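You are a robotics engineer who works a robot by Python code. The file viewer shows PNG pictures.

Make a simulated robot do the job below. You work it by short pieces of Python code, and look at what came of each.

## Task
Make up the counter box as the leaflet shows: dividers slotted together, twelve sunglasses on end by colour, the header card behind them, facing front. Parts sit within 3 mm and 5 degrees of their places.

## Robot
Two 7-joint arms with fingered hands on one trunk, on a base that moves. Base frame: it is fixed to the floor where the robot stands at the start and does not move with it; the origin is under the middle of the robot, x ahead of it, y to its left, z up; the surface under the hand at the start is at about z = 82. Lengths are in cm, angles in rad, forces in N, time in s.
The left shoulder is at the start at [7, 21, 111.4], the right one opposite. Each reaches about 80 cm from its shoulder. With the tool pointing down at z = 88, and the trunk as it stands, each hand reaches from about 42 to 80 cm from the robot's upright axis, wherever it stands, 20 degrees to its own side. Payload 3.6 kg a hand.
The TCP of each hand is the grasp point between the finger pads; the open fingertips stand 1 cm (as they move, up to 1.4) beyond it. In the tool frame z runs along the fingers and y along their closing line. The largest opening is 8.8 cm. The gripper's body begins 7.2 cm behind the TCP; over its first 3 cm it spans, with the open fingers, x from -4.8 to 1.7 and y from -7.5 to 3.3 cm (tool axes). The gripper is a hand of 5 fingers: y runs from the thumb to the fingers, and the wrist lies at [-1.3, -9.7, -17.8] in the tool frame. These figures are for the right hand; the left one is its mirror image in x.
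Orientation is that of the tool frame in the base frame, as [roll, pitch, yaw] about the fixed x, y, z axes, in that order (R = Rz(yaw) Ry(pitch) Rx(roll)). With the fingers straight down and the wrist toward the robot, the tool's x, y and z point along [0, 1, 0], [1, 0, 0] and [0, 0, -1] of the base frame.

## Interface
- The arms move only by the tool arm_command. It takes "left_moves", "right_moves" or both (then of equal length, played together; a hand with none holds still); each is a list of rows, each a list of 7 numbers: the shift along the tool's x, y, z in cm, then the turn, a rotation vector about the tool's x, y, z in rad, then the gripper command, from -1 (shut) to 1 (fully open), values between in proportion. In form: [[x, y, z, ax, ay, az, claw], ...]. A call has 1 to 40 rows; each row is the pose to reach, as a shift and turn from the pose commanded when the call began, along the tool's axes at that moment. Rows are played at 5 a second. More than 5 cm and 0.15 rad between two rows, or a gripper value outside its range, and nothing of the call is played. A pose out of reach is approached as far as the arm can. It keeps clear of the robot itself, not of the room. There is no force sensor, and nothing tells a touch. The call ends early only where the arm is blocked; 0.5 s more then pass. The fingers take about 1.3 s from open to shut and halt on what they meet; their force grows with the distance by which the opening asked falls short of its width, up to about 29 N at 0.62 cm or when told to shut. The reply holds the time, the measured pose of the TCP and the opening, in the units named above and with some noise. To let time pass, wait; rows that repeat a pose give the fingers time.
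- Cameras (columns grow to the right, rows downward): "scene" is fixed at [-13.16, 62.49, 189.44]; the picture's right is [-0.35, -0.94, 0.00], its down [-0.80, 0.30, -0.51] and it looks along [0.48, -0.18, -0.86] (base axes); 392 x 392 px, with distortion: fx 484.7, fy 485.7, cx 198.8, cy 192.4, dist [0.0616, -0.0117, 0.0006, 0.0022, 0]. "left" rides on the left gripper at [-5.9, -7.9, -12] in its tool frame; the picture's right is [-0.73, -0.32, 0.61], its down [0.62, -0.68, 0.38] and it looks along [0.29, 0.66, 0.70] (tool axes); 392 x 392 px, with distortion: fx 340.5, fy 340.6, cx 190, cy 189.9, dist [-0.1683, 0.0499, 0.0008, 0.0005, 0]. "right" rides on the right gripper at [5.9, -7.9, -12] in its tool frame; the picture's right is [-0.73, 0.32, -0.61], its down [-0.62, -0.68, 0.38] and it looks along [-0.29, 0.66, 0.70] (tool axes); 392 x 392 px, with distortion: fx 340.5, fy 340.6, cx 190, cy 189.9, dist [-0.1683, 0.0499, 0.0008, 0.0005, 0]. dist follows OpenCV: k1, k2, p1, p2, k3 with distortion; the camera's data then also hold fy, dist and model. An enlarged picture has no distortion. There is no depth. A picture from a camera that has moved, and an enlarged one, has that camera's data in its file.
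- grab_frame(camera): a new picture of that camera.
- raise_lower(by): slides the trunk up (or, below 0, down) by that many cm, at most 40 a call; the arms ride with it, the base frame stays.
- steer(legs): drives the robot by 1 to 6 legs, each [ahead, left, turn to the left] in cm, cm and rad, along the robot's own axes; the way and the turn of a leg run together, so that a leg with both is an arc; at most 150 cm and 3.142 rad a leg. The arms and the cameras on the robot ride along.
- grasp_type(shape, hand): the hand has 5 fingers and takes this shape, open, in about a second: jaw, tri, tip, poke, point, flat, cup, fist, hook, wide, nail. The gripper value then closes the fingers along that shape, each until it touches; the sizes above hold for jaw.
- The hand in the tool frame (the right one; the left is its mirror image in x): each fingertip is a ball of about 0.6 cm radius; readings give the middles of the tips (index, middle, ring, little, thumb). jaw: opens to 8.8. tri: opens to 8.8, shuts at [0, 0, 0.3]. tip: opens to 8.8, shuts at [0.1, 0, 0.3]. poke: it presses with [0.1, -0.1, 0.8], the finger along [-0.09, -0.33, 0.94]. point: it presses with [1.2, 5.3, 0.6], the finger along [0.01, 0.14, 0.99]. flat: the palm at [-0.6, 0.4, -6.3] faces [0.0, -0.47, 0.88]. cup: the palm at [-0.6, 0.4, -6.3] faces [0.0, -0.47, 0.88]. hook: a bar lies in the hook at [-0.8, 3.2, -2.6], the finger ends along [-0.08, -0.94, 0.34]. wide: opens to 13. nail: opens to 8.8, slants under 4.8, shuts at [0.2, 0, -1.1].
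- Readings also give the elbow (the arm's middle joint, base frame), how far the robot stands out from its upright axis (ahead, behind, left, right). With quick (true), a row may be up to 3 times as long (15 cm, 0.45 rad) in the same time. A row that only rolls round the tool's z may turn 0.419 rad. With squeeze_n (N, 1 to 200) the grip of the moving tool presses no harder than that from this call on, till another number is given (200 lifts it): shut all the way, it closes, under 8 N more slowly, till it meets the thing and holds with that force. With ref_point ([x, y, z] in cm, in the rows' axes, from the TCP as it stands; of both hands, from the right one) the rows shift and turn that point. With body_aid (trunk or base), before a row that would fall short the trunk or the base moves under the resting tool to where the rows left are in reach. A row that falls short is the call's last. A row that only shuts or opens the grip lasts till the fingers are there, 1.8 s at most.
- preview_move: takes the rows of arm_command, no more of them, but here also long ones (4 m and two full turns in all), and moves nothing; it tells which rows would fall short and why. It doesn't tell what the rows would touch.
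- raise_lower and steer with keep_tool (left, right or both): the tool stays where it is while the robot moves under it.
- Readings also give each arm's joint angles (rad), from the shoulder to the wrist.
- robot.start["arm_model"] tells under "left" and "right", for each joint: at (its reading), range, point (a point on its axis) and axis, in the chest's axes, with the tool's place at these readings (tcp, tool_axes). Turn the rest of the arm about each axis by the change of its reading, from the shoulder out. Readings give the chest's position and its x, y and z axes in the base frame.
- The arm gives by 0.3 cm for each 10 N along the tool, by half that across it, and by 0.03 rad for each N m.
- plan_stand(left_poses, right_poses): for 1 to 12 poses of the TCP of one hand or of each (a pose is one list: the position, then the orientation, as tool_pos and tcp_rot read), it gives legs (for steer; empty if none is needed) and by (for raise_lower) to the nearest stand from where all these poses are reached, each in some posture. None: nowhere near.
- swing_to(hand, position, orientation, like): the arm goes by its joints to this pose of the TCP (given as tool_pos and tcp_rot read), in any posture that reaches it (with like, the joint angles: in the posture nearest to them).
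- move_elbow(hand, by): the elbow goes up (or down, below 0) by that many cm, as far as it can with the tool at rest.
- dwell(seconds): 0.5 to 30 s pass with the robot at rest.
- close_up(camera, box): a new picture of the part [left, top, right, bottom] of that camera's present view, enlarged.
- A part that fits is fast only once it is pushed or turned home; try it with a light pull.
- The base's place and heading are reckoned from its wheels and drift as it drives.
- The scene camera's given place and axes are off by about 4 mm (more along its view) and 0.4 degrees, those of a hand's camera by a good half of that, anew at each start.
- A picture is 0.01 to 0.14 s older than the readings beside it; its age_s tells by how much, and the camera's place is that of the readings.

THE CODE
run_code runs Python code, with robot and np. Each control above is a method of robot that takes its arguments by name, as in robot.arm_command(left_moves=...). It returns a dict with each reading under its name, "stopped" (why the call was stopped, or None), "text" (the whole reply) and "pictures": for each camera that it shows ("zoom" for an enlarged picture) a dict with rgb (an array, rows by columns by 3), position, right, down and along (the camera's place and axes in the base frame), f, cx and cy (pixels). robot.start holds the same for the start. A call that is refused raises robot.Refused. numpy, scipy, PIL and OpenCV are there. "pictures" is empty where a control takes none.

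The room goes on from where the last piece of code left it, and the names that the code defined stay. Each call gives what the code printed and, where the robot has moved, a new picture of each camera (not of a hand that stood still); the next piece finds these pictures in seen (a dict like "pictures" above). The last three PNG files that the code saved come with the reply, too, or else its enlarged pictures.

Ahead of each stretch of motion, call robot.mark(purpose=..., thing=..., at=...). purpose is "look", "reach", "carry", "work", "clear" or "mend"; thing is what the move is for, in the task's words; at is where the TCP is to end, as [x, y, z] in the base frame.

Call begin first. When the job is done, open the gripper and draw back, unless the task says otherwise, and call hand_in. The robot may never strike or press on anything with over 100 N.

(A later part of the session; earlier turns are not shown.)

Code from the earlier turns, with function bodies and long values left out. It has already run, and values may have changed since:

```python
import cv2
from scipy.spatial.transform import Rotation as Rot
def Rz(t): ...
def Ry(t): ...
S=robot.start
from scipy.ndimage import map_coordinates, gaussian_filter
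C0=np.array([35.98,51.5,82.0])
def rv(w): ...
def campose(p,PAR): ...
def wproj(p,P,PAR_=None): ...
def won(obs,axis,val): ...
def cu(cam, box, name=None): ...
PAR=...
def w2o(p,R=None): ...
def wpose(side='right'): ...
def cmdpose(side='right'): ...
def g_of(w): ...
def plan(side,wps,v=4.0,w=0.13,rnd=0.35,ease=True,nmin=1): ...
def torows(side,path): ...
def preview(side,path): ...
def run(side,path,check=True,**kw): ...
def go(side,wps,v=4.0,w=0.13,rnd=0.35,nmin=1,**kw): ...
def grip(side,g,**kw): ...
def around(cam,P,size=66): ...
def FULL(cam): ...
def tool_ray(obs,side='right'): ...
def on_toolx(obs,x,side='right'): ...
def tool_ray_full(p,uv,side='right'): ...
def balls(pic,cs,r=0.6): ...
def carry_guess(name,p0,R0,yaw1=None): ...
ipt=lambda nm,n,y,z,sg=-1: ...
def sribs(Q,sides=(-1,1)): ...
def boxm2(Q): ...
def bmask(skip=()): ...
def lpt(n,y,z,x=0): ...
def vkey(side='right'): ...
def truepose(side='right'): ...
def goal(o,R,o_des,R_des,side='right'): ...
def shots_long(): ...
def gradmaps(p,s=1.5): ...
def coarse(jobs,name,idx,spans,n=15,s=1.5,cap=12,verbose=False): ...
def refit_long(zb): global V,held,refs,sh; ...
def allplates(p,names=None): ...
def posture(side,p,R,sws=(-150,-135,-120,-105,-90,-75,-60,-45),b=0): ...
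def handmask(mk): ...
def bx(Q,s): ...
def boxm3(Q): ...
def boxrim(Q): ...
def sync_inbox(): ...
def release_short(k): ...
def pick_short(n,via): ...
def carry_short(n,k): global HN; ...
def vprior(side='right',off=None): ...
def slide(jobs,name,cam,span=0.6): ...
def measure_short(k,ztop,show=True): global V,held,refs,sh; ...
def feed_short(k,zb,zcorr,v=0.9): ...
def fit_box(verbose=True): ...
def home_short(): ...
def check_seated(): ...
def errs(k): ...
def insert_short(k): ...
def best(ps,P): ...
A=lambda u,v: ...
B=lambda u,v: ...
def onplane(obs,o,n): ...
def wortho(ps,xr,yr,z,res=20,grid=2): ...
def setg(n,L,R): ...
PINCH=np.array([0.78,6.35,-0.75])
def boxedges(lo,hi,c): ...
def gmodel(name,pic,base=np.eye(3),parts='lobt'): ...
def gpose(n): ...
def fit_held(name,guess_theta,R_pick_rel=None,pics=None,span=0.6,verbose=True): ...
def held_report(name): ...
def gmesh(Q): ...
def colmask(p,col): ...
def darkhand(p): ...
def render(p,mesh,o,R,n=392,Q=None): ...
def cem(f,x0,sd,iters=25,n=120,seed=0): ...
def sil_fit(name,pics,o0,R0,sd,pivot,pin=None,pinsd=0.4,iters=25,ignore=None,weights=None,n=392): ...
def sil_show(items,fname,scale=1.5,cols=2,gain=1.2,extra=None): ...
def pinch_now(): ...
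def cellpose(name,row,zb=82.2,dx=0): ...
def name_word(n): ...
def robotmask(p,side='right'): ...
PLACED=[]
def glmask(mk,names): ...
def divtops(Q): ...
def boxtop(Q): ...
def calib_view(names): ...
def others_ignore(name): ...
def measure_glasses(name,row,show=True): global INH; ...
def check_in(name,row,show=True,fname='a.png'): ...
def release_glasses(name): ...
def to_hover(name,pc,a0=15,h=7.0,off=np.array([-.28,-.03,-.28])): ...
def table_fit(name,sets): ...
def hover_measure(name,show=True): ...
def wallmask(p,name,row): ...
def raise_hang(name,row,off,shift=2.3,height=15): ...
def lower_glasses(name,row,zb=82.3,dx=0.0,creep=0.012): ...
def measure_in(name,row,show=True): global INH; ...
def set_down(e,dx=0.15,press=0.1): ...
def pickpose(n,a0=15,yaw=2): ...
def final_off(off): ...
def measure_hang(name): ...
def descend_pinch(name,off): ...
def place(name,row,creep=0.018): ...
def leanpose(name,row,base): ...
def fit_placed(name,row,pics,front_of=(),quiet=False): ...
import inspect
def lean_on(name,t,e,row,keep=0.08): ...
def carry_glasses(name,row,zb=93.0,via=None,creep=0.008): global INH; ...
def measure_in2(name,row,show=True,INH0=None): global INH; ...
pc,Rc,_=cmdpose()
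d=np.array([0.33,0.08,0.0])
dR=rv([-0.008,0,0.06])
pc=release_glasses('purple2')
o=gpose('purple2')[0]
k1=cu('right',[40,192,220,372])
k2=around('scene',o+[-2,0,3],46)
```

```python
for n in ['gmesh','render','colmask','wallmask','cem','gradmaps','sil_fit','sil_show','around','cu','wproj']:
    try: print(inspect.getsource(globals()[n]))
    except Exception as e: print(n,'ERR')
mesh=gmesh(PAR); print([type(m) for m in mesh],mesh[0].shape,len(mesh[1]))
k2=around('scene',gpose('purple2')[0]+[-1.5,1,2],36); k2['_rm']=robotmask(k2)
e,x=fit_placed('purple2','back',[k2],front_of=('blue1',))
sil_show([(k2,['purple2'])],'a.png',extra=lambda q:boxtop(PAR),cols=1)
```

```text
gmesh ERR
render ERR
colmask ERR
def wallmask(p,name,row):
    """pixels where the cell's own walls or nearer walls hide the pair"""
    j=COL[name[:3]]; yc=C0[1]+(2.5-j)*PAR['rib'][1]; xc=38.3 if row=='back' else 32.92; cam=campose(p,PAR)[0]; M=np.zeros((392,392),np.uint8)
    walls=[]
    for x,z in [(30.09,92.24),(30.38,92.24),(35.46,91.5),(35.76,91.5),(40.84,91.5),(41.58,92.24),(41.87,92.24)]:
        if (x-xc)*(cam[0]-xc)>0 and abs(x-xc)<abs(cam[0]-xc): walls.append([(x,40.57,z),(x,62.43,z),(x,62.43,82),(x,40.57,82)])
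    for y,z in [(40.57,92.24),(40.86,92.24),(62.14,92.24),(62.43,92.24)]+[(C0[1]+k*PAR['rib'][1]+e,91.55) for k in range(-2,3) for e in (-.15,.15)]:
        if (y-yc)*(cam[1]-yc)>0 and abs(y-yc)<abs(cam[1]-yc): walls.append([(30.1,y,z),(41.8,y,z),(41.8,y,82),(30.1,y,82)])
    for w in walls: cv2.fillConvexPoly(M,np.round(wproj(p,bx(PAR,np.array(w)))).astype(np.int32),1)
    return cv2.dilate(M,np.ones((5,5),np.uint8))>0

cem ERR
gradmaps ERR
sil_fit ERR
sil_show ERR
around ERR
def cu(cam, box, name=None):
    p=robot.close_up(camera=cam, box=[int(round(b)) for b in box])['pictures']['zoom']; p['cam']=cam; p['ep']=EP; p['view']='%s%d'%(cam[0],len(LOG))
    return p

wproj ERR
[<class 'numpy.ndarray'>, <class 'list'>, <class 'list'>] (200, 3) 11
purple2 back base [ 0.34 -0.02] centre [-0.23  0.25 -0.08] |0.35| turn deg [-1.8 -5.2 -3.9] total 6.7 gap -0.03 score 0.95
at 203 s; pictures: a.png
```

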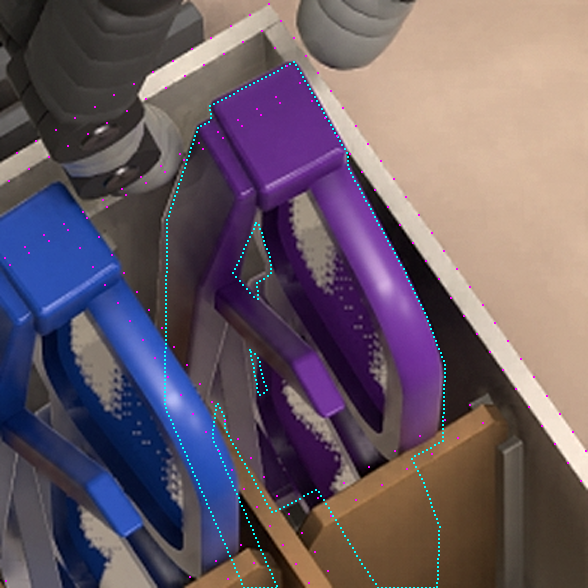

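```python
print(PAR['bp'],C0); fit_box(True); print(PAR['bp'])
print([ (m if not hasattr(m,'shape') else m.shape) for m in mesh[1][:3]], len(mesh[2]))
print(np.round(mesh[0],2).tolist())
```

```text
[-0.01  0.08 -0.  ] [35.98 51.5  82.  ]
  bp [-0.0115, 0.0822, -0.0026] +- [0.004, 0.004, 0.001]
  n/med res [(146, 0.19), (138, 0.29), (140, 0.06), (147, 0.13), (128, 0.43)]
[-0.01  0.08 -0.  ]
[(8,), (8,), (8,)] 2
[[1.1, 6.75, -0.11], [1.1, 6.75, -1.35], [1.47, 6.75, -0.11], [1.47, 6.75, -1.35], [1.62, 4.06, -0.2], [1.62, 4.06, -1.25], [2.04, 4.06, -0.2], [2.04, 4.06, -1.25], [1.62, 4.06, -0.2], [1.62, 4.06, -1.25], [2.04, 4.06, -0.2], [2.04, 4.06, -1.25], [2.03, -2.7, -0.48], [2.03, -2.7, -1.2], [2.39, -2.7, -0.48], [2.39, -2.7, -1.2], [2.03, -2.7, -0.48], [2.03, -2.7, -1.2], [2.03, -5.85, -3.7], [2.03, -5.5, -4.08], [2.39, -2.7, -0.48], [2.39, -2.7, -1.2], [2.39, -5.85, -3.7], [2.39, -5.5, -4.08], [0.85, -6.3, -0.11], [0.85, -6.3, -1.35], [1.2, -6.3, -0.11], [1.2, -6.3, -1.35], [1.2, -4.06, -0.2], [1.2, -4.06, -1.25], [1.55, -4.06, -0.2], [1.55, -4.06, -1.25], [1.2, -4.06, -0.2], [1.2, -4.06, -1.25], [1.55, -4.06, -0.2], [1.55, -4.06, -1.25], [1.5, 2.7, -0.48], [1.5, 2.7, -1.2], [1.86, 2.7, -0.48], [1.86, 2.7, -1.2], [1.5, 2.7, -0.48], [1.5, 2.7, -1.2], [1.5, 5.85, -3.7], [1.5, 5.5, -4.08], [1.86, 2.7, -0.48], [1.86, 2.7, -1.2], [1.86, 5.85, -3.7], [1.86, 5.5, -4.08], [0.0, 6.21, 0.0], [0.0, 6.21, -1.42], [0.0, 6.97, 0.0], [0.0, 6.97, -1.42], [1.23, 6.21, 0.0], [1.23, 6.21, -1.42], [1.23, 6.97, 0.0], [1.23, 6.97, -1.42], [0.0, 6.44, -1.62], [0.0, 6.21, -2.91], [0.0, 5.9, -3.53], [0.0, 5.25, -4.03], [0.0, 1.97, -4.04], [0.0, 1.27, -3.59], [0.0, 0.9, -2.86], [0.0, 0.58, -1.31], [0.0, 0.55, -0.8], [0.0, 0.85, -0.15], [0.0, 1.5, 0.12], [0.0, 5.35, 0.12], [0.0, 6.0, -0.1], [0.0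, 6.4, -0.8], [0.58, 6.44, -1.62], [0.58, 6.21, -2.91], [0.58, 5.9, -3.53], [0.58, 5.25, -4.03], [0.58, 1.97, -4.04], [0.58, 1.27, -3.59], [0.58, 0.9, -2.86], [0.58, 0.58, -1.31], [0.58, 0.55, -0.8], [0.58, 0.85, -0.15], [0.58, 1.5, 0.12], [0.58, 5.35, 0.12], [0.58, 6.0, -0.1], [0.58, 6.4, -0.8], [0.0, 5.98, -1.2], [0.0, 5.76, -0.62], [0.0, 5.37, -0.37], [0.0, 1.61, -0.37], [0.0, 1.2, -0.6], [0.0, 0.98, -1.07], [0.0, 1.32, -2.75], [0.0, 1.59, -3.28], [0.0, 2.07, -3.59], [0.0, 5.27, -3.58], [0.0, 5.57, -3.33], [0.0, 5.79, -2.7], [0.27, 5.98, -1.2], [0.27, 5.76, -0.62], [0.27, 5.37, -0.37], [0.27, 1.61, -0.37], [0.27, 1.2, -0.6], [0.27, 0.98, -1.07], [0.27, 1.32, -2.75], [0.27, 1.59, -3.28], [0.27, 2.07, -3.59], [0.27, 5.27, -3.58], [0.27, 5.57, -3.33], [0.27, 5.79, -2.7], [0.58, 5.98, -1.2], [0.58, 5.76, -0.62], [0.58, 5.37, -0.37], [0.58, 1.61, -0.37], [0.58, 1.2, -0.6], [0.58, 0.98, -1.07], [0.58, 1.32, -2.75], [0.58, 1.59, -3.28], [0.58, 2.07, -3.59], [0.58, 5.27, -3.58], [0.58, 5.57, -3.33], [0.58, 5.79, -2.7], [0.0, -6.21, 0.0], [0.0, -6.21, -1.42], [0.0, -6.97, 0.0], [0.0, -6.97, -1.42], [1.23, -6.21, 0.0], [1.23, -6.21, -1.42], [1.23, -6.97, 0.0], [1.23, -6.97, -1.42], [0.0, -6.44, -1.62], [0.0, -6.21, -2.91], [0.0, -5.9, -3.53], [0.0, -5.25, -4.03], [0.0, -1.97, -4.04], [0.0, -1.27, -3.59], [0.0, -0.9, -2.86], [0.0, -0.58, -1.31], [0.0, -0.55, -0.8], [0.0, -0.85, -0.15], [0.0, -1.5, 0.12], [0.0, -5.35, 0.12], [0.0, -6.0, -0.1], [0.0, -6.4, -0.8], [0.58, -6.44, -1.62], [0.58, -6.21, -2.91], [0.58, -5.9, -3.53], [0.58, -5.25, -4.03], [0.58, -1.97, -4.04], [0.58, -1.27, -3.59], [0.58, -0.9, -2.86], [0.58, -0.58, -1.31], [0.58, -0.55, -0.8], [0.58, -0.85, -0.15], [0.58, -1.5, 0.12], [0.58, -5.35, 0.12], [0.58, -6.0, -0.1], [0.58, -6.4, -0.8], [0.0, -5.98, -1.2], [0.0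, -5.76, -0.62], [0.0, -5.37, -0.37], [0.0, -1.61, -0.37], [0.0, -1.2, -0.6], [0.0, -0.98, -1.07], [0.0, -1.32, -2.75], [0.0, -1.59, -3.28], [0.0, -2.07, -3.59], [0.0, -5.27, -3.58], [0.0, -5.57, -3.33], [0.0, -5.79, -2.7], [0.27, -5.98, -1.2], [0.27, -5.76, -0.62], [0.27, -5.37, -0.37], [0.27, -1.61, -0.37], [0.27, -1.2, -0.6], [0.27, -0.98, -1.07], [0.27, -1.32, -2.75], [0.27, -1.59, -3.28], [0.27, -2.07, -3.59], [0.27, -5.27, -3.58], [0.27, -5.57, -3.33], [0.27, -5.79, -2.7], [0.58, -5.98, -1.2], [0.58, -5.76, -0.62], [0.58, -5.37, -0.37], [0.58, -1.61, -0.37], [0.58, -1.2, -0.6], [0.58, -0.98, -1.07], [0.58, -1.32, -2.75], [0.58, -1.59, -3.28], [0.58, -2.07, -3.59], [0.58, -5.27, -3.58], [0.58, -5.57, -3.33], [0.58, -5.79, -2.7], [0.0, -0.7, -0.3], [0.0, -0.7, -1.0], [0.0, 0.7, -0.3], [0.0, 0.7, -1.0], [0.58, -0.7, -0.3], [0.58, -0.7, -1.0], [0.58, 0.7, -0.3], [0.58, 0.7, -1.0]]
at 203 s; pictures: 932_zoom.png, 933_zoom.png, 934_zoom.png
```

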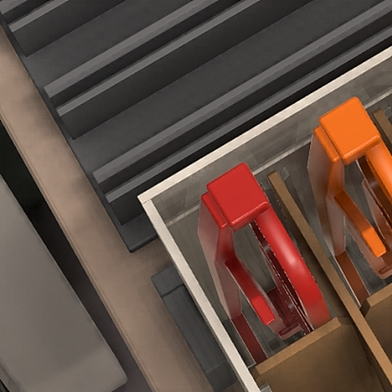

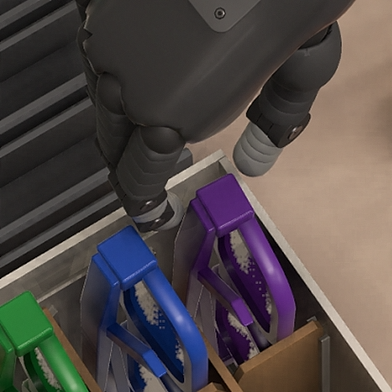

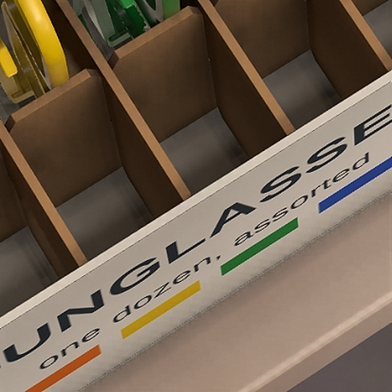

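```python
qa=around('scene',[41,42,92],56); qb=around('scene',[39,42,92],36)
for q in (qa,qb): print({k:(np.round(v,3).tolist() if k!='rgb' and not isinstance(v,str) and v is not None else None) for k,v in q.items() if k!='rgb'})
def ov(q,pts,scale=2,col=(0,255,255)):
    im=cv2.resize(q['rgb'],None,fx=scale,fy=scale,interpolation=cv2.INTER_CUBIC)
    for P in pts:
        uv=(wproj(q,np.array(P))+0.5)*scale-0.5
        for u in np.atleast_2d(uv): cv2.circle(im,(int(round(u[0])),int(round(u[1]))),1,col,-1)
    return im
bt=boxtop(PAR); br=boxrim(PAR); print(type(bt),len(bt),np.array(bt[0]).shape,type(br),len(br)); print(np.round(bt[:10],2).tolist()); print(np.round(br[:10],2).tolist())
```

```text
{'position': [-13.16, 62.49, 189.44], 'right': [-0.355, -0.935, 0.0], 'down': [-0.802, 0.304, -0.515], 'along': [0.481, -0.183, -0.857], 'f': 3393.7, 'cx': 320.8, 'cy': -171.0, 'age_s': 0.099, 'cam': None, 'ep': 1, 'view': None}
{'position': [-13.16, 62.49, 189.44], 'right': [-0.355, -0.935, 0.0], 'down': [-0.802, 0.304, -0.515], 'along': [0.481, -0.183, -0.857], 'f': 5278.2, 'cx': 335.3, 'cy': -451.0, 'age_s': 0.099, 'cam': None, 'ep': 1, 'view': None}
<class 'numpy.ndarray'> 32 (2, 3) <class 'numpy.ndarray'> 8
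[[[30.05, 40.67, 92.24], [41.83, 40.64, 92.24]], [[41.83, 40.64, 92.24], [41.89, 62.5, 92.24]], [[41.89, 62.5, 92.24], [30.11, 62.53, 92.24]], [[30.11, 62.53, 92.24], [30.05, 40.67, 92.24]], [[30.34, 40.96, 92.24], [41.54, 40.93, 92.24]], [[41.54, 40.93, 92.24], [41.6, 62.21, 92.24]], [[41.6, 62.21, 92.24], [30.4, 62.24, 92.24]], [[30.4, 62.24, 92.24], [30.34, 40.96, 92.24]], [[40.8, 41.14, 91.5], [40.86, 62.0, 91.5]], [[40.91, 41.14, 91.5], [40.97, 62.0, 91.5]]]
[[[30.05, 40.67, 92.24], [41.83, 40.64, 92.24]], [[41.83, 40.64, 92.24], [41.89, 62.5, 92.24]], [[41.89, 62.5, 92.24], [30.11, 62.53, 92.24]], [[30.11, 62.53, 92.24], [30.05, 40.67, 92.24]], [[30.34, 40.96, 92.24], [41.54, 40.93, 92.24]], [[41.54, 40.93, 92.24], [41.6, 62.21, 92.24]], [[41.6, 62.21, 92.24], [30.4, 62.24, 92.24]], [[30.4, 62.24, 92.24], [30.34, 40.96, 92.24]]]
at 203 s; pictures: 935_zoom.png, 936_zoom.png
```

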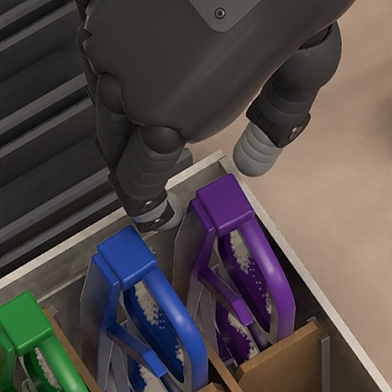

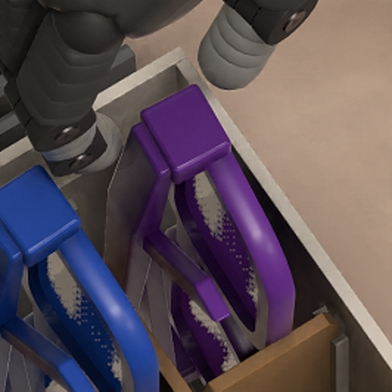

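```python
def seg_pts(segs,step=0.15):
    out=[]
    for a,b in segs:
        n=max(2,int(np.linalg.norm(b-a)/step)); out.append(a+(b-a)*np.linspace(0,1,n)[:,None])
    return np.concatenate(out)
P=seg_pts(boxtop(PAR))
from PIL import Image
Image.fromarray(np.hstack([ov(qa,[P]),ov(qb,[P])])).save('a.png')
```

```text
at 203 s; pictures: a.png
```

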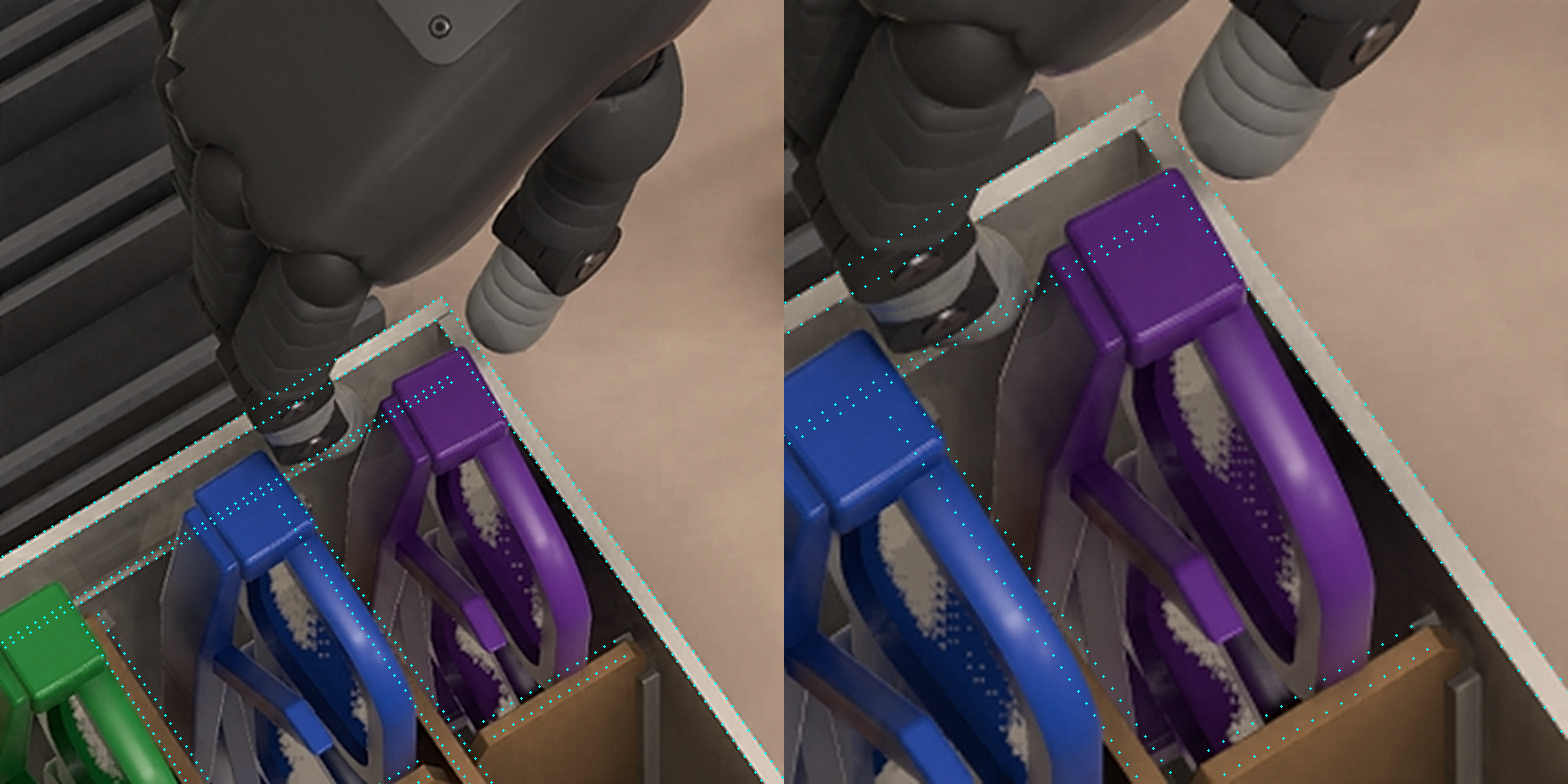

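```python
from scipy.spatial import ConvexHull
from scipy.ndimage import map_coordinates
def build_gl():
    V,boxes,rims=gmesh(PAR); tris=[]; edges=[]
    for b in boxes:
        b=np.array(b); P=V[b]; h=ConvexHull(P,qhull_options='QJ'); c=P.mean(0); fs=[]
        for s in h.simplices:
            n=np.cross(P[s[1]]-P[s[0]],P[s[2]]-P[s[0]]); n/=np.linalg.norm(n)+1e-12
            if n@(P[s[0]]-c)<0: n=-n
            fs.append((b[s],n)); tris.append(b[s])
        E={}
        for s,n in fs:
            for i in range(3): E.setdefault(tuple(sorted((s[i],s[(i+1)%3]))),[]).append(n)
        for k,ns in E.items():
            if len(ns)==2 and ns[0]@ns[1]<0.8: edges.append((k[0],k[1],ns[0],ns[1],'box'))
    for base in (56,132):
        of=np.arange(base,base+14); ob=of+14; inf=np.arange(base+28,base+40); il=inf+12; ib=inf+24; c=V[of].mean(0)
        for ring,nx in ((of,-1),(ob,1)):
            for i in range(14):
                a,b=ring[i],ring[(i+1)%14]; n=np.cross(V[b]-V[a],[1,0,0]); n/=np.linalg.norm(n); n*=np.sign(n@(V[a]-c)); edges.append((a,b,n,np.array([nx,0,0.]),'rim'))
        for i in range(14):
            j=(i+1)%14; tris+=[[of[i],of[j],ob[j]],[of[i],ob[j],ob[i]]]
            n0=np.cross(V[of[i]]-V[of[i-1]],[1,0,0]); n1=np.cross(V[of[j]]-V[of[i]],[1,0,0]); n0*=np.sign(n0@(V[of[i]]-c))/np.linalg.norm(n0); n1*=np.sign(n1@(V[of[i]]-c))/np.linalg.norm(n1)
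            edges.append((of[i],ob[i],n0,n1,'rim'))
        for i in range(1,11): tris.append([il[0],il[i],il[i+1]])
        for O,I in ((of,inf),(ob,ib)):
            for i in range(14):
                j=(i+1)%14; a=I[np.argmin(np.linalg.norm(V[I]-V[O[i]],axis=1))]; b=I[np.argmin(np.linalg.norm(V[I]-V[O[j]],axis=1))]
                tris.append([O[i],O[j],a])
                if a!=b: tris.append([O[j],b,a])
        for ring,nx in ((inf,-1),(ib,1)):
            for i in range(12):
                a,b=ring[i],ring[(i+1)%12]; n=np.cross(V[b]-V[a],[1,0,0]); n/=np.linalg.norm(n); n*=-np.sign(n@(V[a]-c)); edges.append((a,b,n,np.array([nx,0,0.]),'in'))
    return V,np.array(tris),edges
GV,GT,GE=build_gl()
def occluded(P,cam,tri,eps=0.06):
    d=cam-P; L=np.linalg.norm(d,axis=1,keepdims=True); d=d/L
    a=tri[:,0]; e1=tri[:,1]-a; e2=tri[:,2]-a
    h=np.cross(d[:,None],e2[None]); det=(h*e1).sum(2); det[np.abs(det)<1e-9]=1e-9; s=P[:,None]-a[None]; u=(s*h).sum(2)/det; q=np.cross(s,e1[None]); v=(q*d[:,None]).sum(2)/det; t=(q*e2).sum(2)/det
    return ((u>=0)&(v>=0)&(u+v<=1)&(t>eps)).any(1)
def vis_edges(p,o,R,others=()):
    cam=campose(p,PAR)[0]; cg=(cam-o)@R; P=[];T=[];K=[]
    for a,b,n0,n1,kind in GE:
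        A,B=GV[a],GV[b]; m=(A+B)/2; v=cg-m; v/=np.linalg.norm(v); f0,f1=n0@v>0,n1@v>0
        if not(f0 or f1): continue
        sil=f0!=f1
        if not sil and kind!='box': continue
        L=np.linalg.norm(B-A); n=max(1,int(L/0.1)); s=(np.arange(n)+0.5)/n
        if kind=='box' and n>4: s=s[1:-1]
        for x in s: P.append(A+(B-A)*x); T.append((B-A)/L); K.append(0 if sil else 1)
    P=np.array(P);T=np.array(T);K=np.array(K); ok=~occluded(P,cg,GV[GT])
    for n in others:
        o2,R2=gpose(n); ok&=~occluded(P@R.T+o,cam,(GV@R2.T+o2)[GT])
    return P[ok],T[ok],K[ok]
name='purple2'; o,R=gpose(name); k2=around('scene',o+[-1.5,1,2],36); k2['_rm']=robotmask(k2)
P,T,K=vis_edges(k2,o,R,['blue1']); P1,T1,K1=vis_edges(k1,o,R,['blue1'])
def ovk(q,P,K,o,R,scale=2,m=None):
    im=cv2.resize(q['rgb'],None,fx=scale,fy=scale,interpolation=cv2.INTER_CUBIC); uv=(wproj(q,P@R.T+o)+0.5)*scale-0.5
    for u,k in zip(uv,K): cv2.circle(im,(int(round(u[0]*4)),int(round(u[1]*4))),4,[(0,255,255),(255,255,0),(255,0,0)][k],-1,cv2.LINE_AA,2)
    return im
Image.fromarray(np.hstack([ovk(k2,P,K,o,R),ovk(k1,P1,K1,o,R)])).save('a.png'); print(len(P),len(P1))
```

```text
1289 902
at 203 s; pictures: a.png
```

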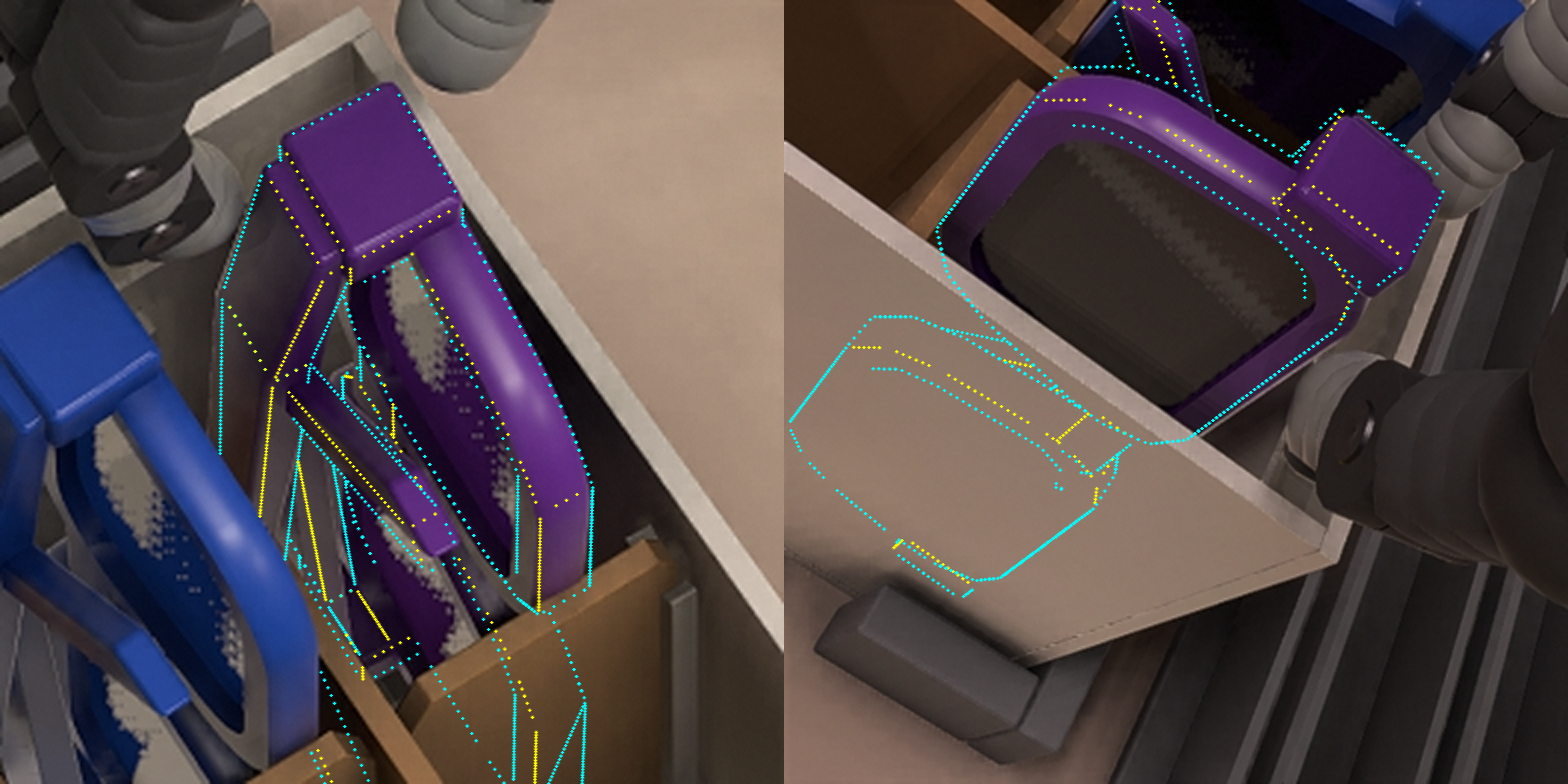

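```python
from scipy.optimize import minimize
def gtensor(p,s):
    im=np.log(p['rgb'].astype(np.float32)+14); gx=np.stack([gaussian_filter(im[...,c],s,order=(0,1)) for c in range(3)],-1); gy=np.stack([gaussian_filter(im[...,c],s,order=(1,0)) for c in range(3)],-1)
    return (gx*gx).sum(2)*s*s,(gx*gy).sum(2)*s*s,(gy*gy).sum(2)*s*s
def projector(p):
    """fast pinhole for an enlarged picture"""
    c=campose(p,PAR)[0]; rng=np.random.default_rng(0); base=won(p,[196,196],90) if False else None
    return c
def eprep(p,name,row,o,R,others):
    P,T,K=vis_edges(p,o,R,others); uv=wproj(p,P@R.T+o); uv2=wproj(p,(P+0.02*T)@R.T+o); t=uv2-uv; ln=np.linalg.norm(t,axis=1); t/=ln[:,None]+1e-9
    ok=(uv>6).all(1)&(uv<385).all(1); iu=np.clip(np.round(uv).astype(int),0,391); bad=np.zeros((392,392),bool)
    if row: bad|=wallmask(p,name,row)
    if p['cam']=='right': bad|=darkhand(p)
    if '_rm' in p: bad|=p['_rm']&(cv2.dilate(colmask(p,name[:3]).astype(np.float32),np.ones((9,9),np.uint8))<0.5)
    ok&=~bad[iu[:,1],iu[:,0]]; w=ln/ln.max()*np.where(K==0,1,0.5)
    return P[ok],np.c_[-t[ok,1],t[ok,0]],w[ok],K[ok]
def escore(p,G,D,o,R,shift=None):
    P,n,w,K=D; W=P@R.T+o
    if shift is not None: W=W+shift
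    uv=wproj(p,W); c=[uv[:,1],uv[:,0]]; xx,xy,yy=[map_coordinates(g,c,order=1,mode='nearest') for g in G]
    a=xx*n[:,0]**2+2*xy*n[:,0]*n[:,1]+yy*n[:,1]**2; b=xx+yy-a
    g=np.sqrt(np.maximum(a-b,0)); return (w*g/(g+0.12)).sum()/max(w.sum(),60)
FOOT=np.array([0.6,-6.97,-1.4]); CEN=np.array([1.2,0,-1.97])
def report(name,row,tag=''):
    o,R=gpose(name); od,Rd=cellpose(name,row); f=o+R@FOOT-od-Rd@FOOT; e=o+R@CEN-od-Rd@CEN; t=o+R@PINCH-od-Rd@PINCH; x=np.degrees(Rot.from_matrix(R@Rd.T).as_rotvec())
    xf,zf=(35.76,91.5) if row=='back' else (30.38,92.24); xf=bx(PAR,[xf,od[1],0])[0]; gap=min((o+R@[xx_,zf-o[2],-4.04])[0] for xx_ in (0.05,0.55))-xf
    print('%-8s foot'%name,f.round(2),'top',t.round(2),'centre',e.round(2),'|%.2f|'%np.linalg.norm(e),'turn',x.round(1),'tot %.1f gap %.2f'%(np.linalg.norm(x),gap),tag); return f,t,np.radians(x)
def efit(name,row,pics,others=(),floor=True,sd=(.1,.1,.05,.012,.012,.03),scales=(3.5,2.0,1.3),show=None,rest=False):
    o0,R0=gpose(name); piv=np.array([0.7,4.0,-1.5]); sd=np.array(sd); nh=sum(p['cam']=='right' for p in pics)>0 and any(p['cam']=='scene' for p in pics)
    xf,zf=(35.76,91.5) if row=='back' else (30.38,92.24); xf=bx(PAR,[xf,o0[1],0])[0]
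    def pose_(x):
        R=rv(x[3:6])@R0; o=o0+R0@piv+x[:3]-R@piv
        if floor: o=o+[0,0,82.2-(GV@R.T+o)[:,2].min()]
        return o,R
    x=np.zeros(9 if nh else 6); S_=np.r_[sd,.08,.08,.06] if nh else sd
    for k,s in enumerate(scales):
        o,R=pose_(x); Ds=[eprep(p,name,row,o,R,others) for p in pics]; Gs=[gtensor(p,s) for p in pics]
        def cost(x):
            o,R=pose_(x); c=0.0006*((x/S_)**2).sum()
            if rest: c+=0.002*((min((o+R@[xx_,zf-o[2],-4.04])[0] for xx_ in (0.05,0.55))-xf)/0.05)**2
            return c-sum(escore(p,G,D,o,R,x[6:] if nh and p['cam']=='right' else None) for p,G,D in zip(pics,Gs,Ds))
        if k==0: x,c=cem(cost,x,S_,12)
        r=minimize(lambda u:cost(u*S_),x/S_,method='BFGS',options=dict(eps=0.05,maxiter=40)); x=r.x*S_; c=r.fun
    o,R=pose_(x); PAR[name]=np.concatenate([o,Rot.from_matrix(R).as_rotvec()])
    out=report(name,row,'score %.2f'%(-c/len(pics))+(' view '+str(x[6:].round(2)) if nh else ''))
    ims=[ovk(p,D[0],D[3],o+(x[6:] if nh and p['cam']=='right' else 0),R,1.5) for p,D in zip(pics,Ds)]
    if show: Image.fromarray(np.hstack(ims)).save(show)
    return out,ims
def spic(name,size=40):
    q=around('scene',gpose(name)[0]+[-1.0,0.8,1.0],size); q['_rm']=robotmask(q); return q
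import time; t0=time.time()
BACK=['red1','orange2','yellow1','green1','blue1','purple2']; IM=[]
for i,n in enumerate(BACK):
    out,ims=efit(n,'back',[spic(n)],others=BACK[max(0,i-1):i]); IM+=ims
Image.fromarray(np.vstack([np.hstack(IM[:3]),np.hstack(IM[3:])])).save('a.png'); print(time.time()-t0)
```

```text
red1     foot [0.34 0.11 0.  ] top [-0.75  0.13  0.01] centre [-0.24  0.1  -0.07] |0.27| turn [-0.1 -4.7  1.3] tot 4.9 gap 0.07 score 0.59
orange2  foot [0.2  0.08 0.  ] top [-0.77  0.09  0.01] centre [-0.31  0.07 -0.06] |0.32| turn [-0.  -4.2  0.7] tot 4.2 gap 0.01 score 0.59
yellow1  foot [0.05 0.23 0.  ] top [-0.77  0.27  0.02] centre [-0.34  0.32 -0.05] |0.47| turn [-0.3 -3.6 -4.4] tot 5.7 gap -0.09 score 0.59
green1   foot [0.43 0.06 0.01] top [-0.75  0.19  0.01] centre [-0.19  0.12 -0.08] |0.24| turn [-0.5 -5.1  0.3] tot 5.1 gap 0.10 score 0.57
blue1    foot [ 0.12 -0.04  0.01] top [-0.65  0.1   0.02] centre [-0.3   0.01 -0.04] |0.30| turn [-0.6 -3.3  1.6] tot 3.7 gap 0.07 score 0.49
purple2  foot [0.3  0.18 0.01] top [-0.78  0.35  0.01] centre [-0.23  0.32 -0.07] |0.40| turn [-0.7 -4.7 -3.4] tot 5.9 gap 0.00 score 0.56
29.827621936798096
at 203 s; pictures: a.png
```

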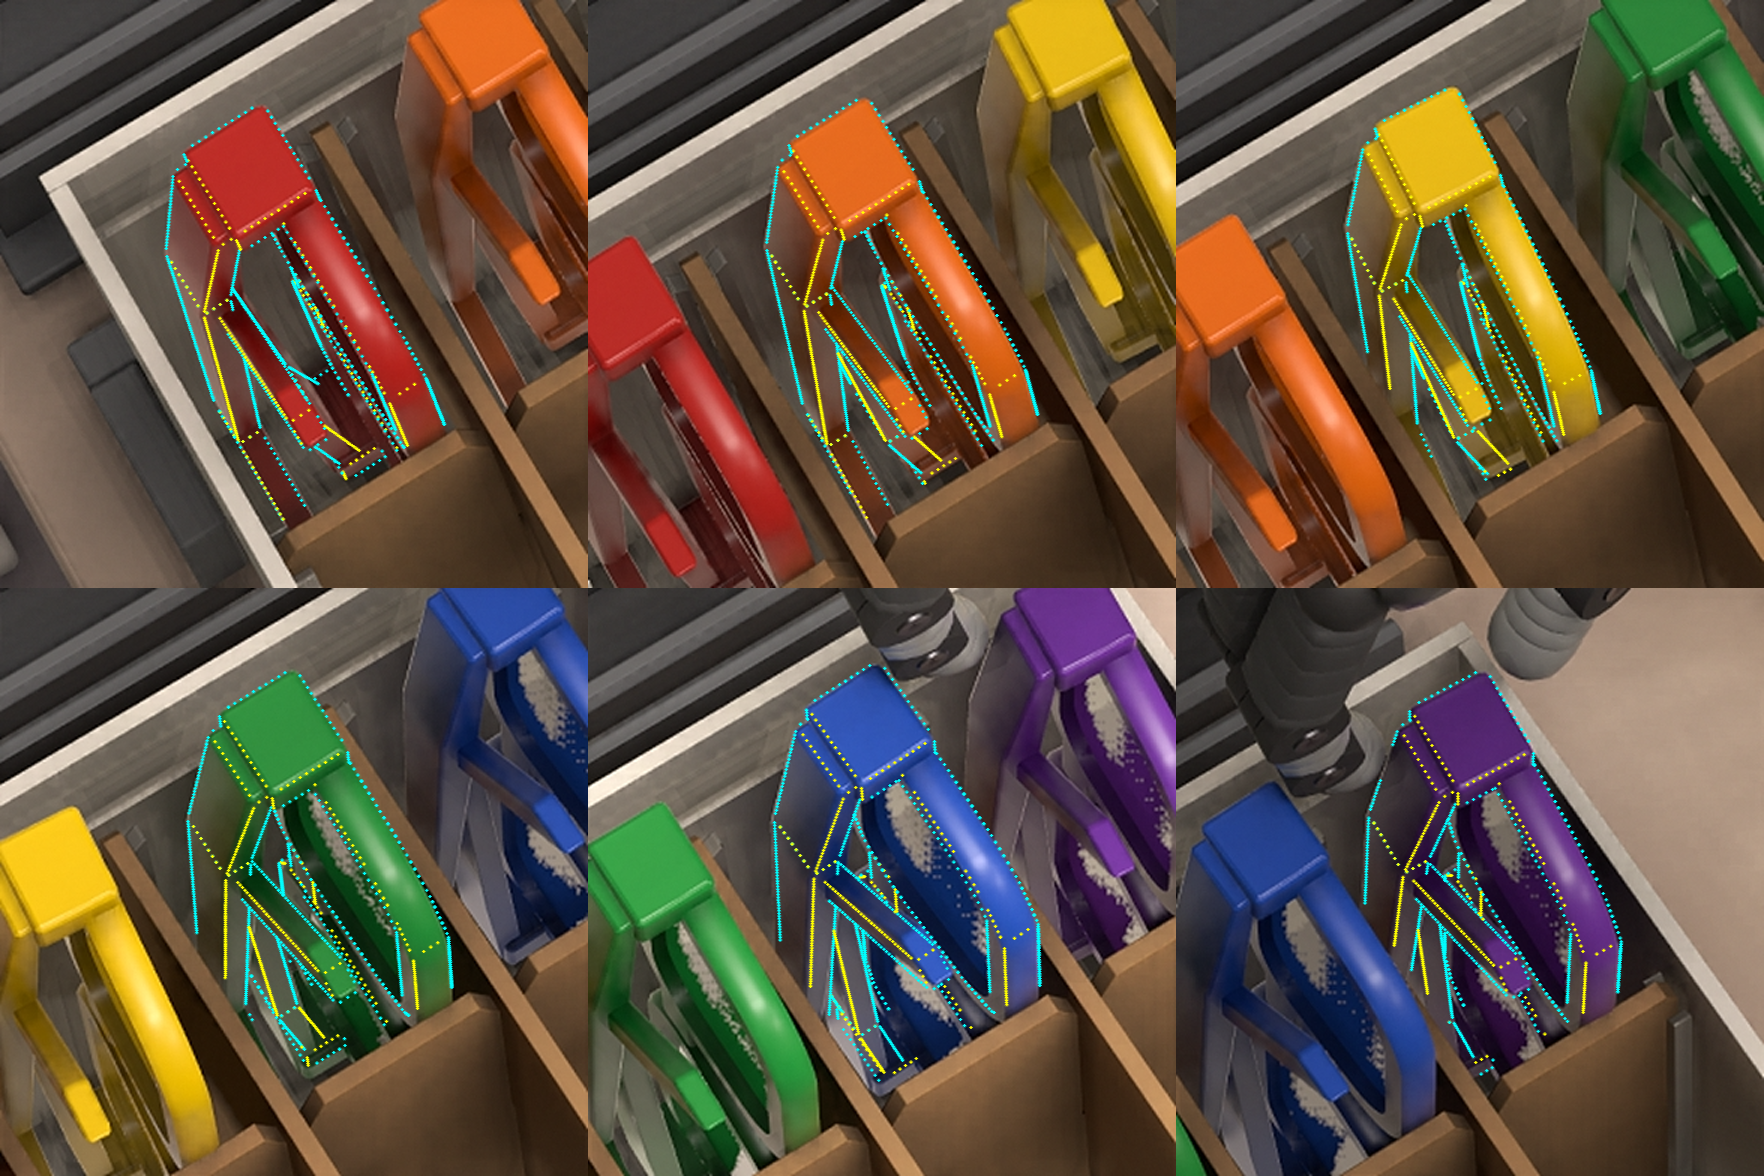

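```python
def bright(q,gain=None):
    im=q['rgb'].astype(np.float32); m=np.percentile(im,85); im=np.clip((im/m)**0.8*200,0,255).astype(np.uint8); r=dict(q); r['rgb']=im; return r
IM=[]
for i,n in enumerate(BACK):
    efit(n,'back',[spic(n)],others=BACK[max(0,i-1):i],rest=True)
    o,R=gpose(n); q=around('scene',o+R@FOOT,16); q=bright(q)
    blk=GV[124:132]; ed=[(0,1),(0,2),(1,3),(2,3),(4,5),(4,6),(5,7),(6,7),(0,4),(1,5),(2,6),(3,7)]
    P=seg_pts([(blk[a],blk[b]) for a,b in ed],0.08); K=np.where(P[:,1]<-6.9,2,1)
    IM.append(ovk(q,P,K,o,R,1.4))
Image.fromarray(np.vstack([np.hstack(IM[:3]),np.hstack(IM[3:])])).save('a.png')
```

```text
red1     foot [0.17 0.1  0.  ] top [-0.76  0.14  0.02] centre [-0.32  0.1  -0.06] |0.34| turn [-0.2 -4.   1.4] tot 4.2 gap 0.01 score 0.57
orange2  foot [0.13 0.06 0.  ] top [-0.78  0.08  0.01] centre [-0.35  0.07 -0.05] |0.36| turn [-0.1 -3.9  0.3] tot 3.9 gap -0.02 score 0.58
yellow1  foot [0.14 0.22 0.  ] top [-0.76  0.27  0.02] centre [-0.29  0.31 -0.05] |0.43| turn [-0.3 -3.9 -4.4] tot 5.9 gap -0.05 score 0.60
green1   foot [0.21 0.08 0.01] top [-0.75  0.19  0.02] centre [-0.29  0.13 -0.06] |0.32| turn [-0.5 -4.1  0.2] tot 4.2 gap 0.03 score 0.56
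blue1    foot [ 0.1  -0.    0.01] top [-0.64  0.11  0.02] centre [-0.3   0.02 -0.04] |0.31| turn [-0.4 -3.2  2. ] tot 3.7 gap 0.07 score 0.51
purple2  foot [0.3  0.18 0.01] top [-0.79  0.35  0.01] centre [-0.23  0.33 -0.07] |0.41| turn [-0.8 -4.7 -3.4] tot 5.9 gap -0.00 score 0.56
at 203 s; pictures: a.png
```

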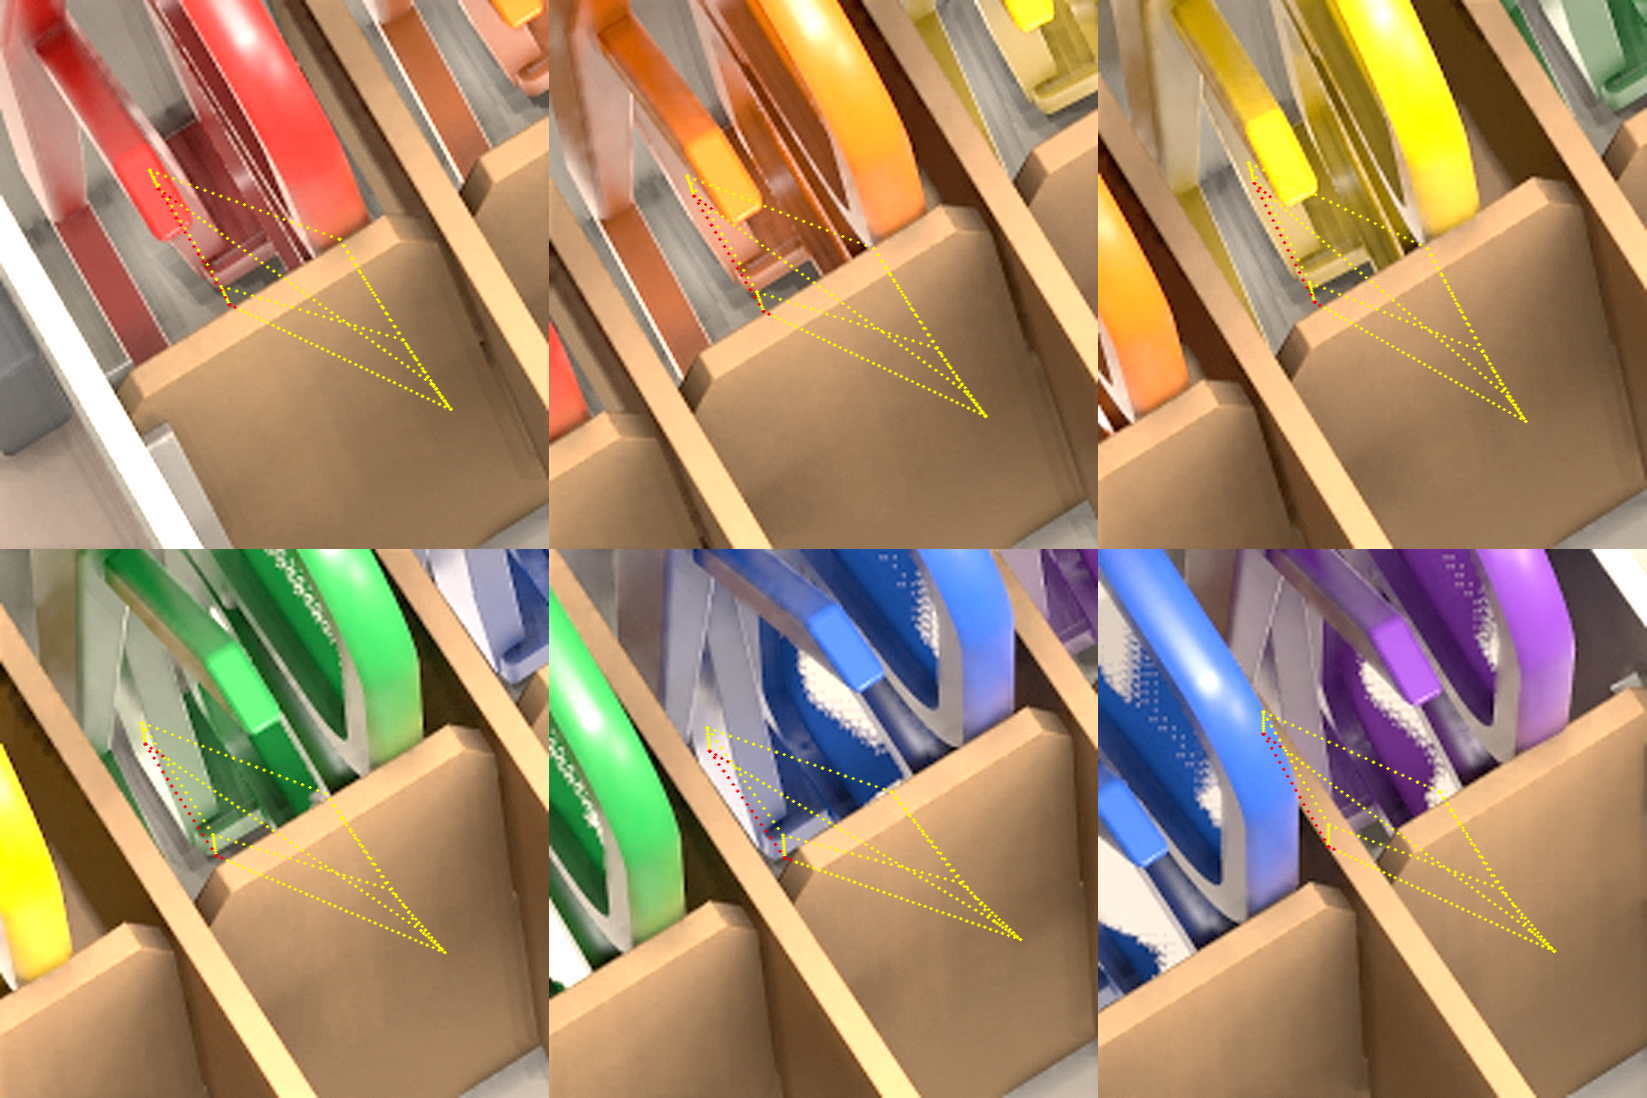

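```python
src=inspect.getsource(build_gl).replace('(56,132)','(56,128)'); exec(src); GV,GT,GE=build_gl()
def footview(n):
    o,R=gpose(n); q=around('scene',o+R@FOOT+[0.5,0,0],14); q=bright(q)
    blk=GV[120:128]; ed=[(0,1),(0,2),(1,3),(2,3),(4,5),(4,6),(5,7),(6,7),(0,4),(1,5),(2,6),(3,7)]
    P=seg_pts([(blk[a],blk[b]) for a,b in ed],0.08); K=np.where(P[:,1]<-6.9,2,1)
    return ovk(q,P,K,o,R,1.4)
IM=[]
for i,n in enumerate(BACK):
    efit(n,'back',[spic(n)],others=BACK[max(0,i-1):i],rest=False); IM.append(footview(n))
Image.fromarray(np.vstack([np.hstack(IM[:3]),np.hstack(IM[3:])])).save('a.png')
```

```text
red1     foot [0.15 0.1  0.  ] top [-0.77  0.14  0.02] centre [-0.34  0.1  -0.05] |0.36| turn [-0.1 -3.9  1.2] tot 4.1 gap -0.00 score 0.58
orange2  foot [0.14 0.09 0.  ] top [-0.79  0.1   0.01] centre [-0.35  0.08 -0.06] |0.36| turn [-0.  -4.   0.9] tot 4.1 gap -0.02 score 0.59
yellow1  foot [-0.01  0.24  0.  ] top [-0.75  0.27  0.02] centre [-0.35  0.32 -0.04] |0.48| turn [-0.2 -3.2 -4.5] tot 5.5 gap -0.09 score 0.59
green1   foot [0.28 0.07 0.01] top [-0.74  0.18  0.01] centre [-0.25  0.13 -0.06] |0.29| turn [-0.5 -4.4  0.1] tot 4.4 gap 0.05 score 0.56
blue1    foot [ 0.14 -0.01  0.01] top [-0.6   0.12  0.02] centre [-0.27  0.02 -0.04] |0.27| turn [-0.5 -3.1  2.4] tot 4.0 gap 0.11 score 0.51
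purple2  foot [0.29 0.19 0.01] top [-0.78  0.35  0.01] centre [-0.24  0.33 -0.07] |0.41| turn [-0.8 -4.7 -3.5] tot 5.9 gap -0.01 score 0.56
at 203 s; pictures: a.png
```

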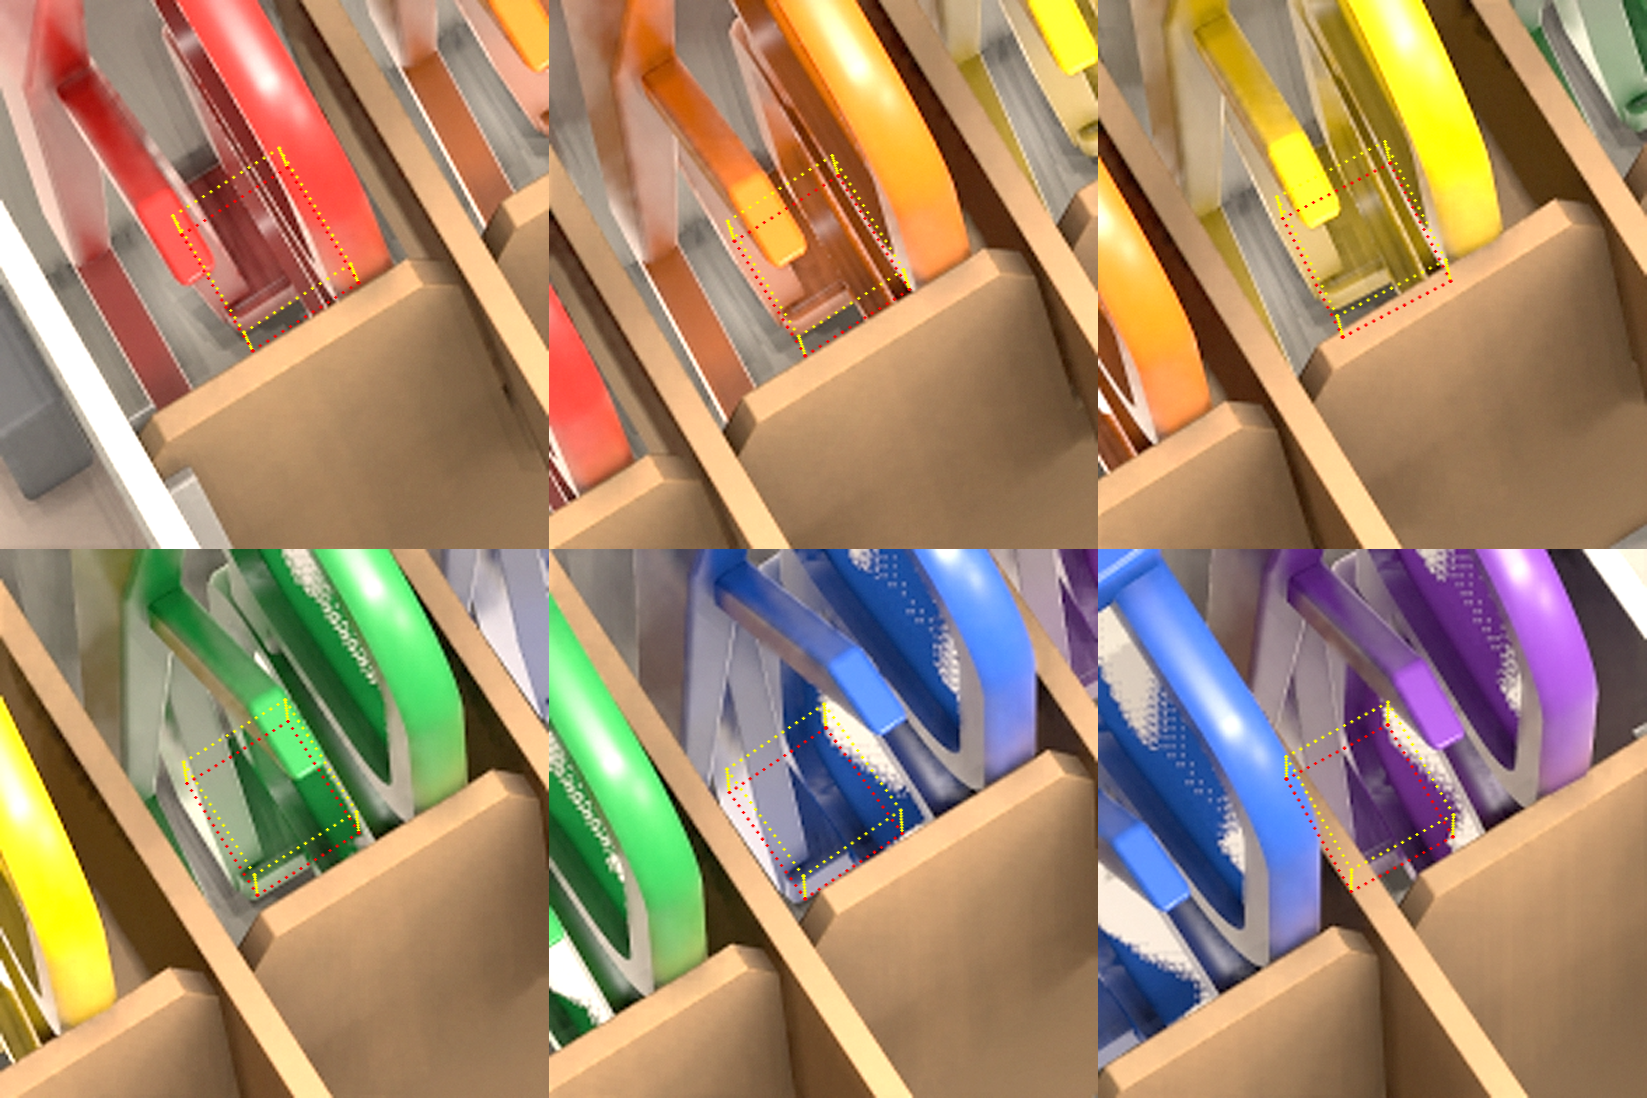

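```python
def setrest(name,row,delta,lat,yaw):
    od,Rd=cellpose(name,row); lean=(0.45+delta)/(9.3 if row=='back' else 10.04)
    R=Rz(yaw)@Ry(-lean)@Rd; o=od+Rd@FOOT+[delta,lat,0]-R@FOOT
    return o,R
def hpic(name,size=150):
    o,R=gpose(name); return around('right',o+R@[0.3,4.6,-2.0],size)
def tipsg(name,shift=np.zeros(3)):
    pt,Rt=truepose(); o,R=gpose(name); t=(np.array(S['right_fingertips'])[[0,4]]@Rt.T+pt-shift-o)@R
    print('  tips',t.round(2).tolist(),'normal in tool',(Rt.T@R[:,0]).round(3).tolist(),'long in tool',(Rt.T@R[:,1]).round(3).tolist()); return t
PAR[vkey()]=vprior(); calib_view(PLACED)
out,ims=efit('purple2','back',[spic('purple2'),hpic('purple2')],others=['blue1'],show='a.png')
tipsg('purple2'); print(truepose()[0]-cmdpose()[0], wpose()[0]-cmdpose()[0]); print(np.array(S['right_fingertips']).round(2))
```

```text
view [0.071, -0.207, -0.067, -0.002, -0.0, -0.002] 2
purple2  foot [0.45 0.17 0.01] top [-0.77  0.35  0.01] centre [-0.15  0.31 -0.08] |0.36| turn [-0.8 -5.3 -3.4] tot 6.4 gap 0.06 score 0.55 view [-0.06 -0.13  0.08]
  tips [[2.14, 6.23, 0.3], [-1.03, 5.99, 0.63]] normal in tool [-0.095, 0.991, 0.099] long in tool [0.112, 0.109, -0.988]
[-0.08 -0.28 -0.25] [-0.13 -0.26 -0.21]
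[[ 0.02  1.58  0.29]
 [-0.69 -0.44 -4.21]
 [-2.08 -0.68 -4.85]
 [-3.15 -0.52 -5.42]
 [-0.03 -1.61  0.18]]
at 203 s; pictures: a.png
```

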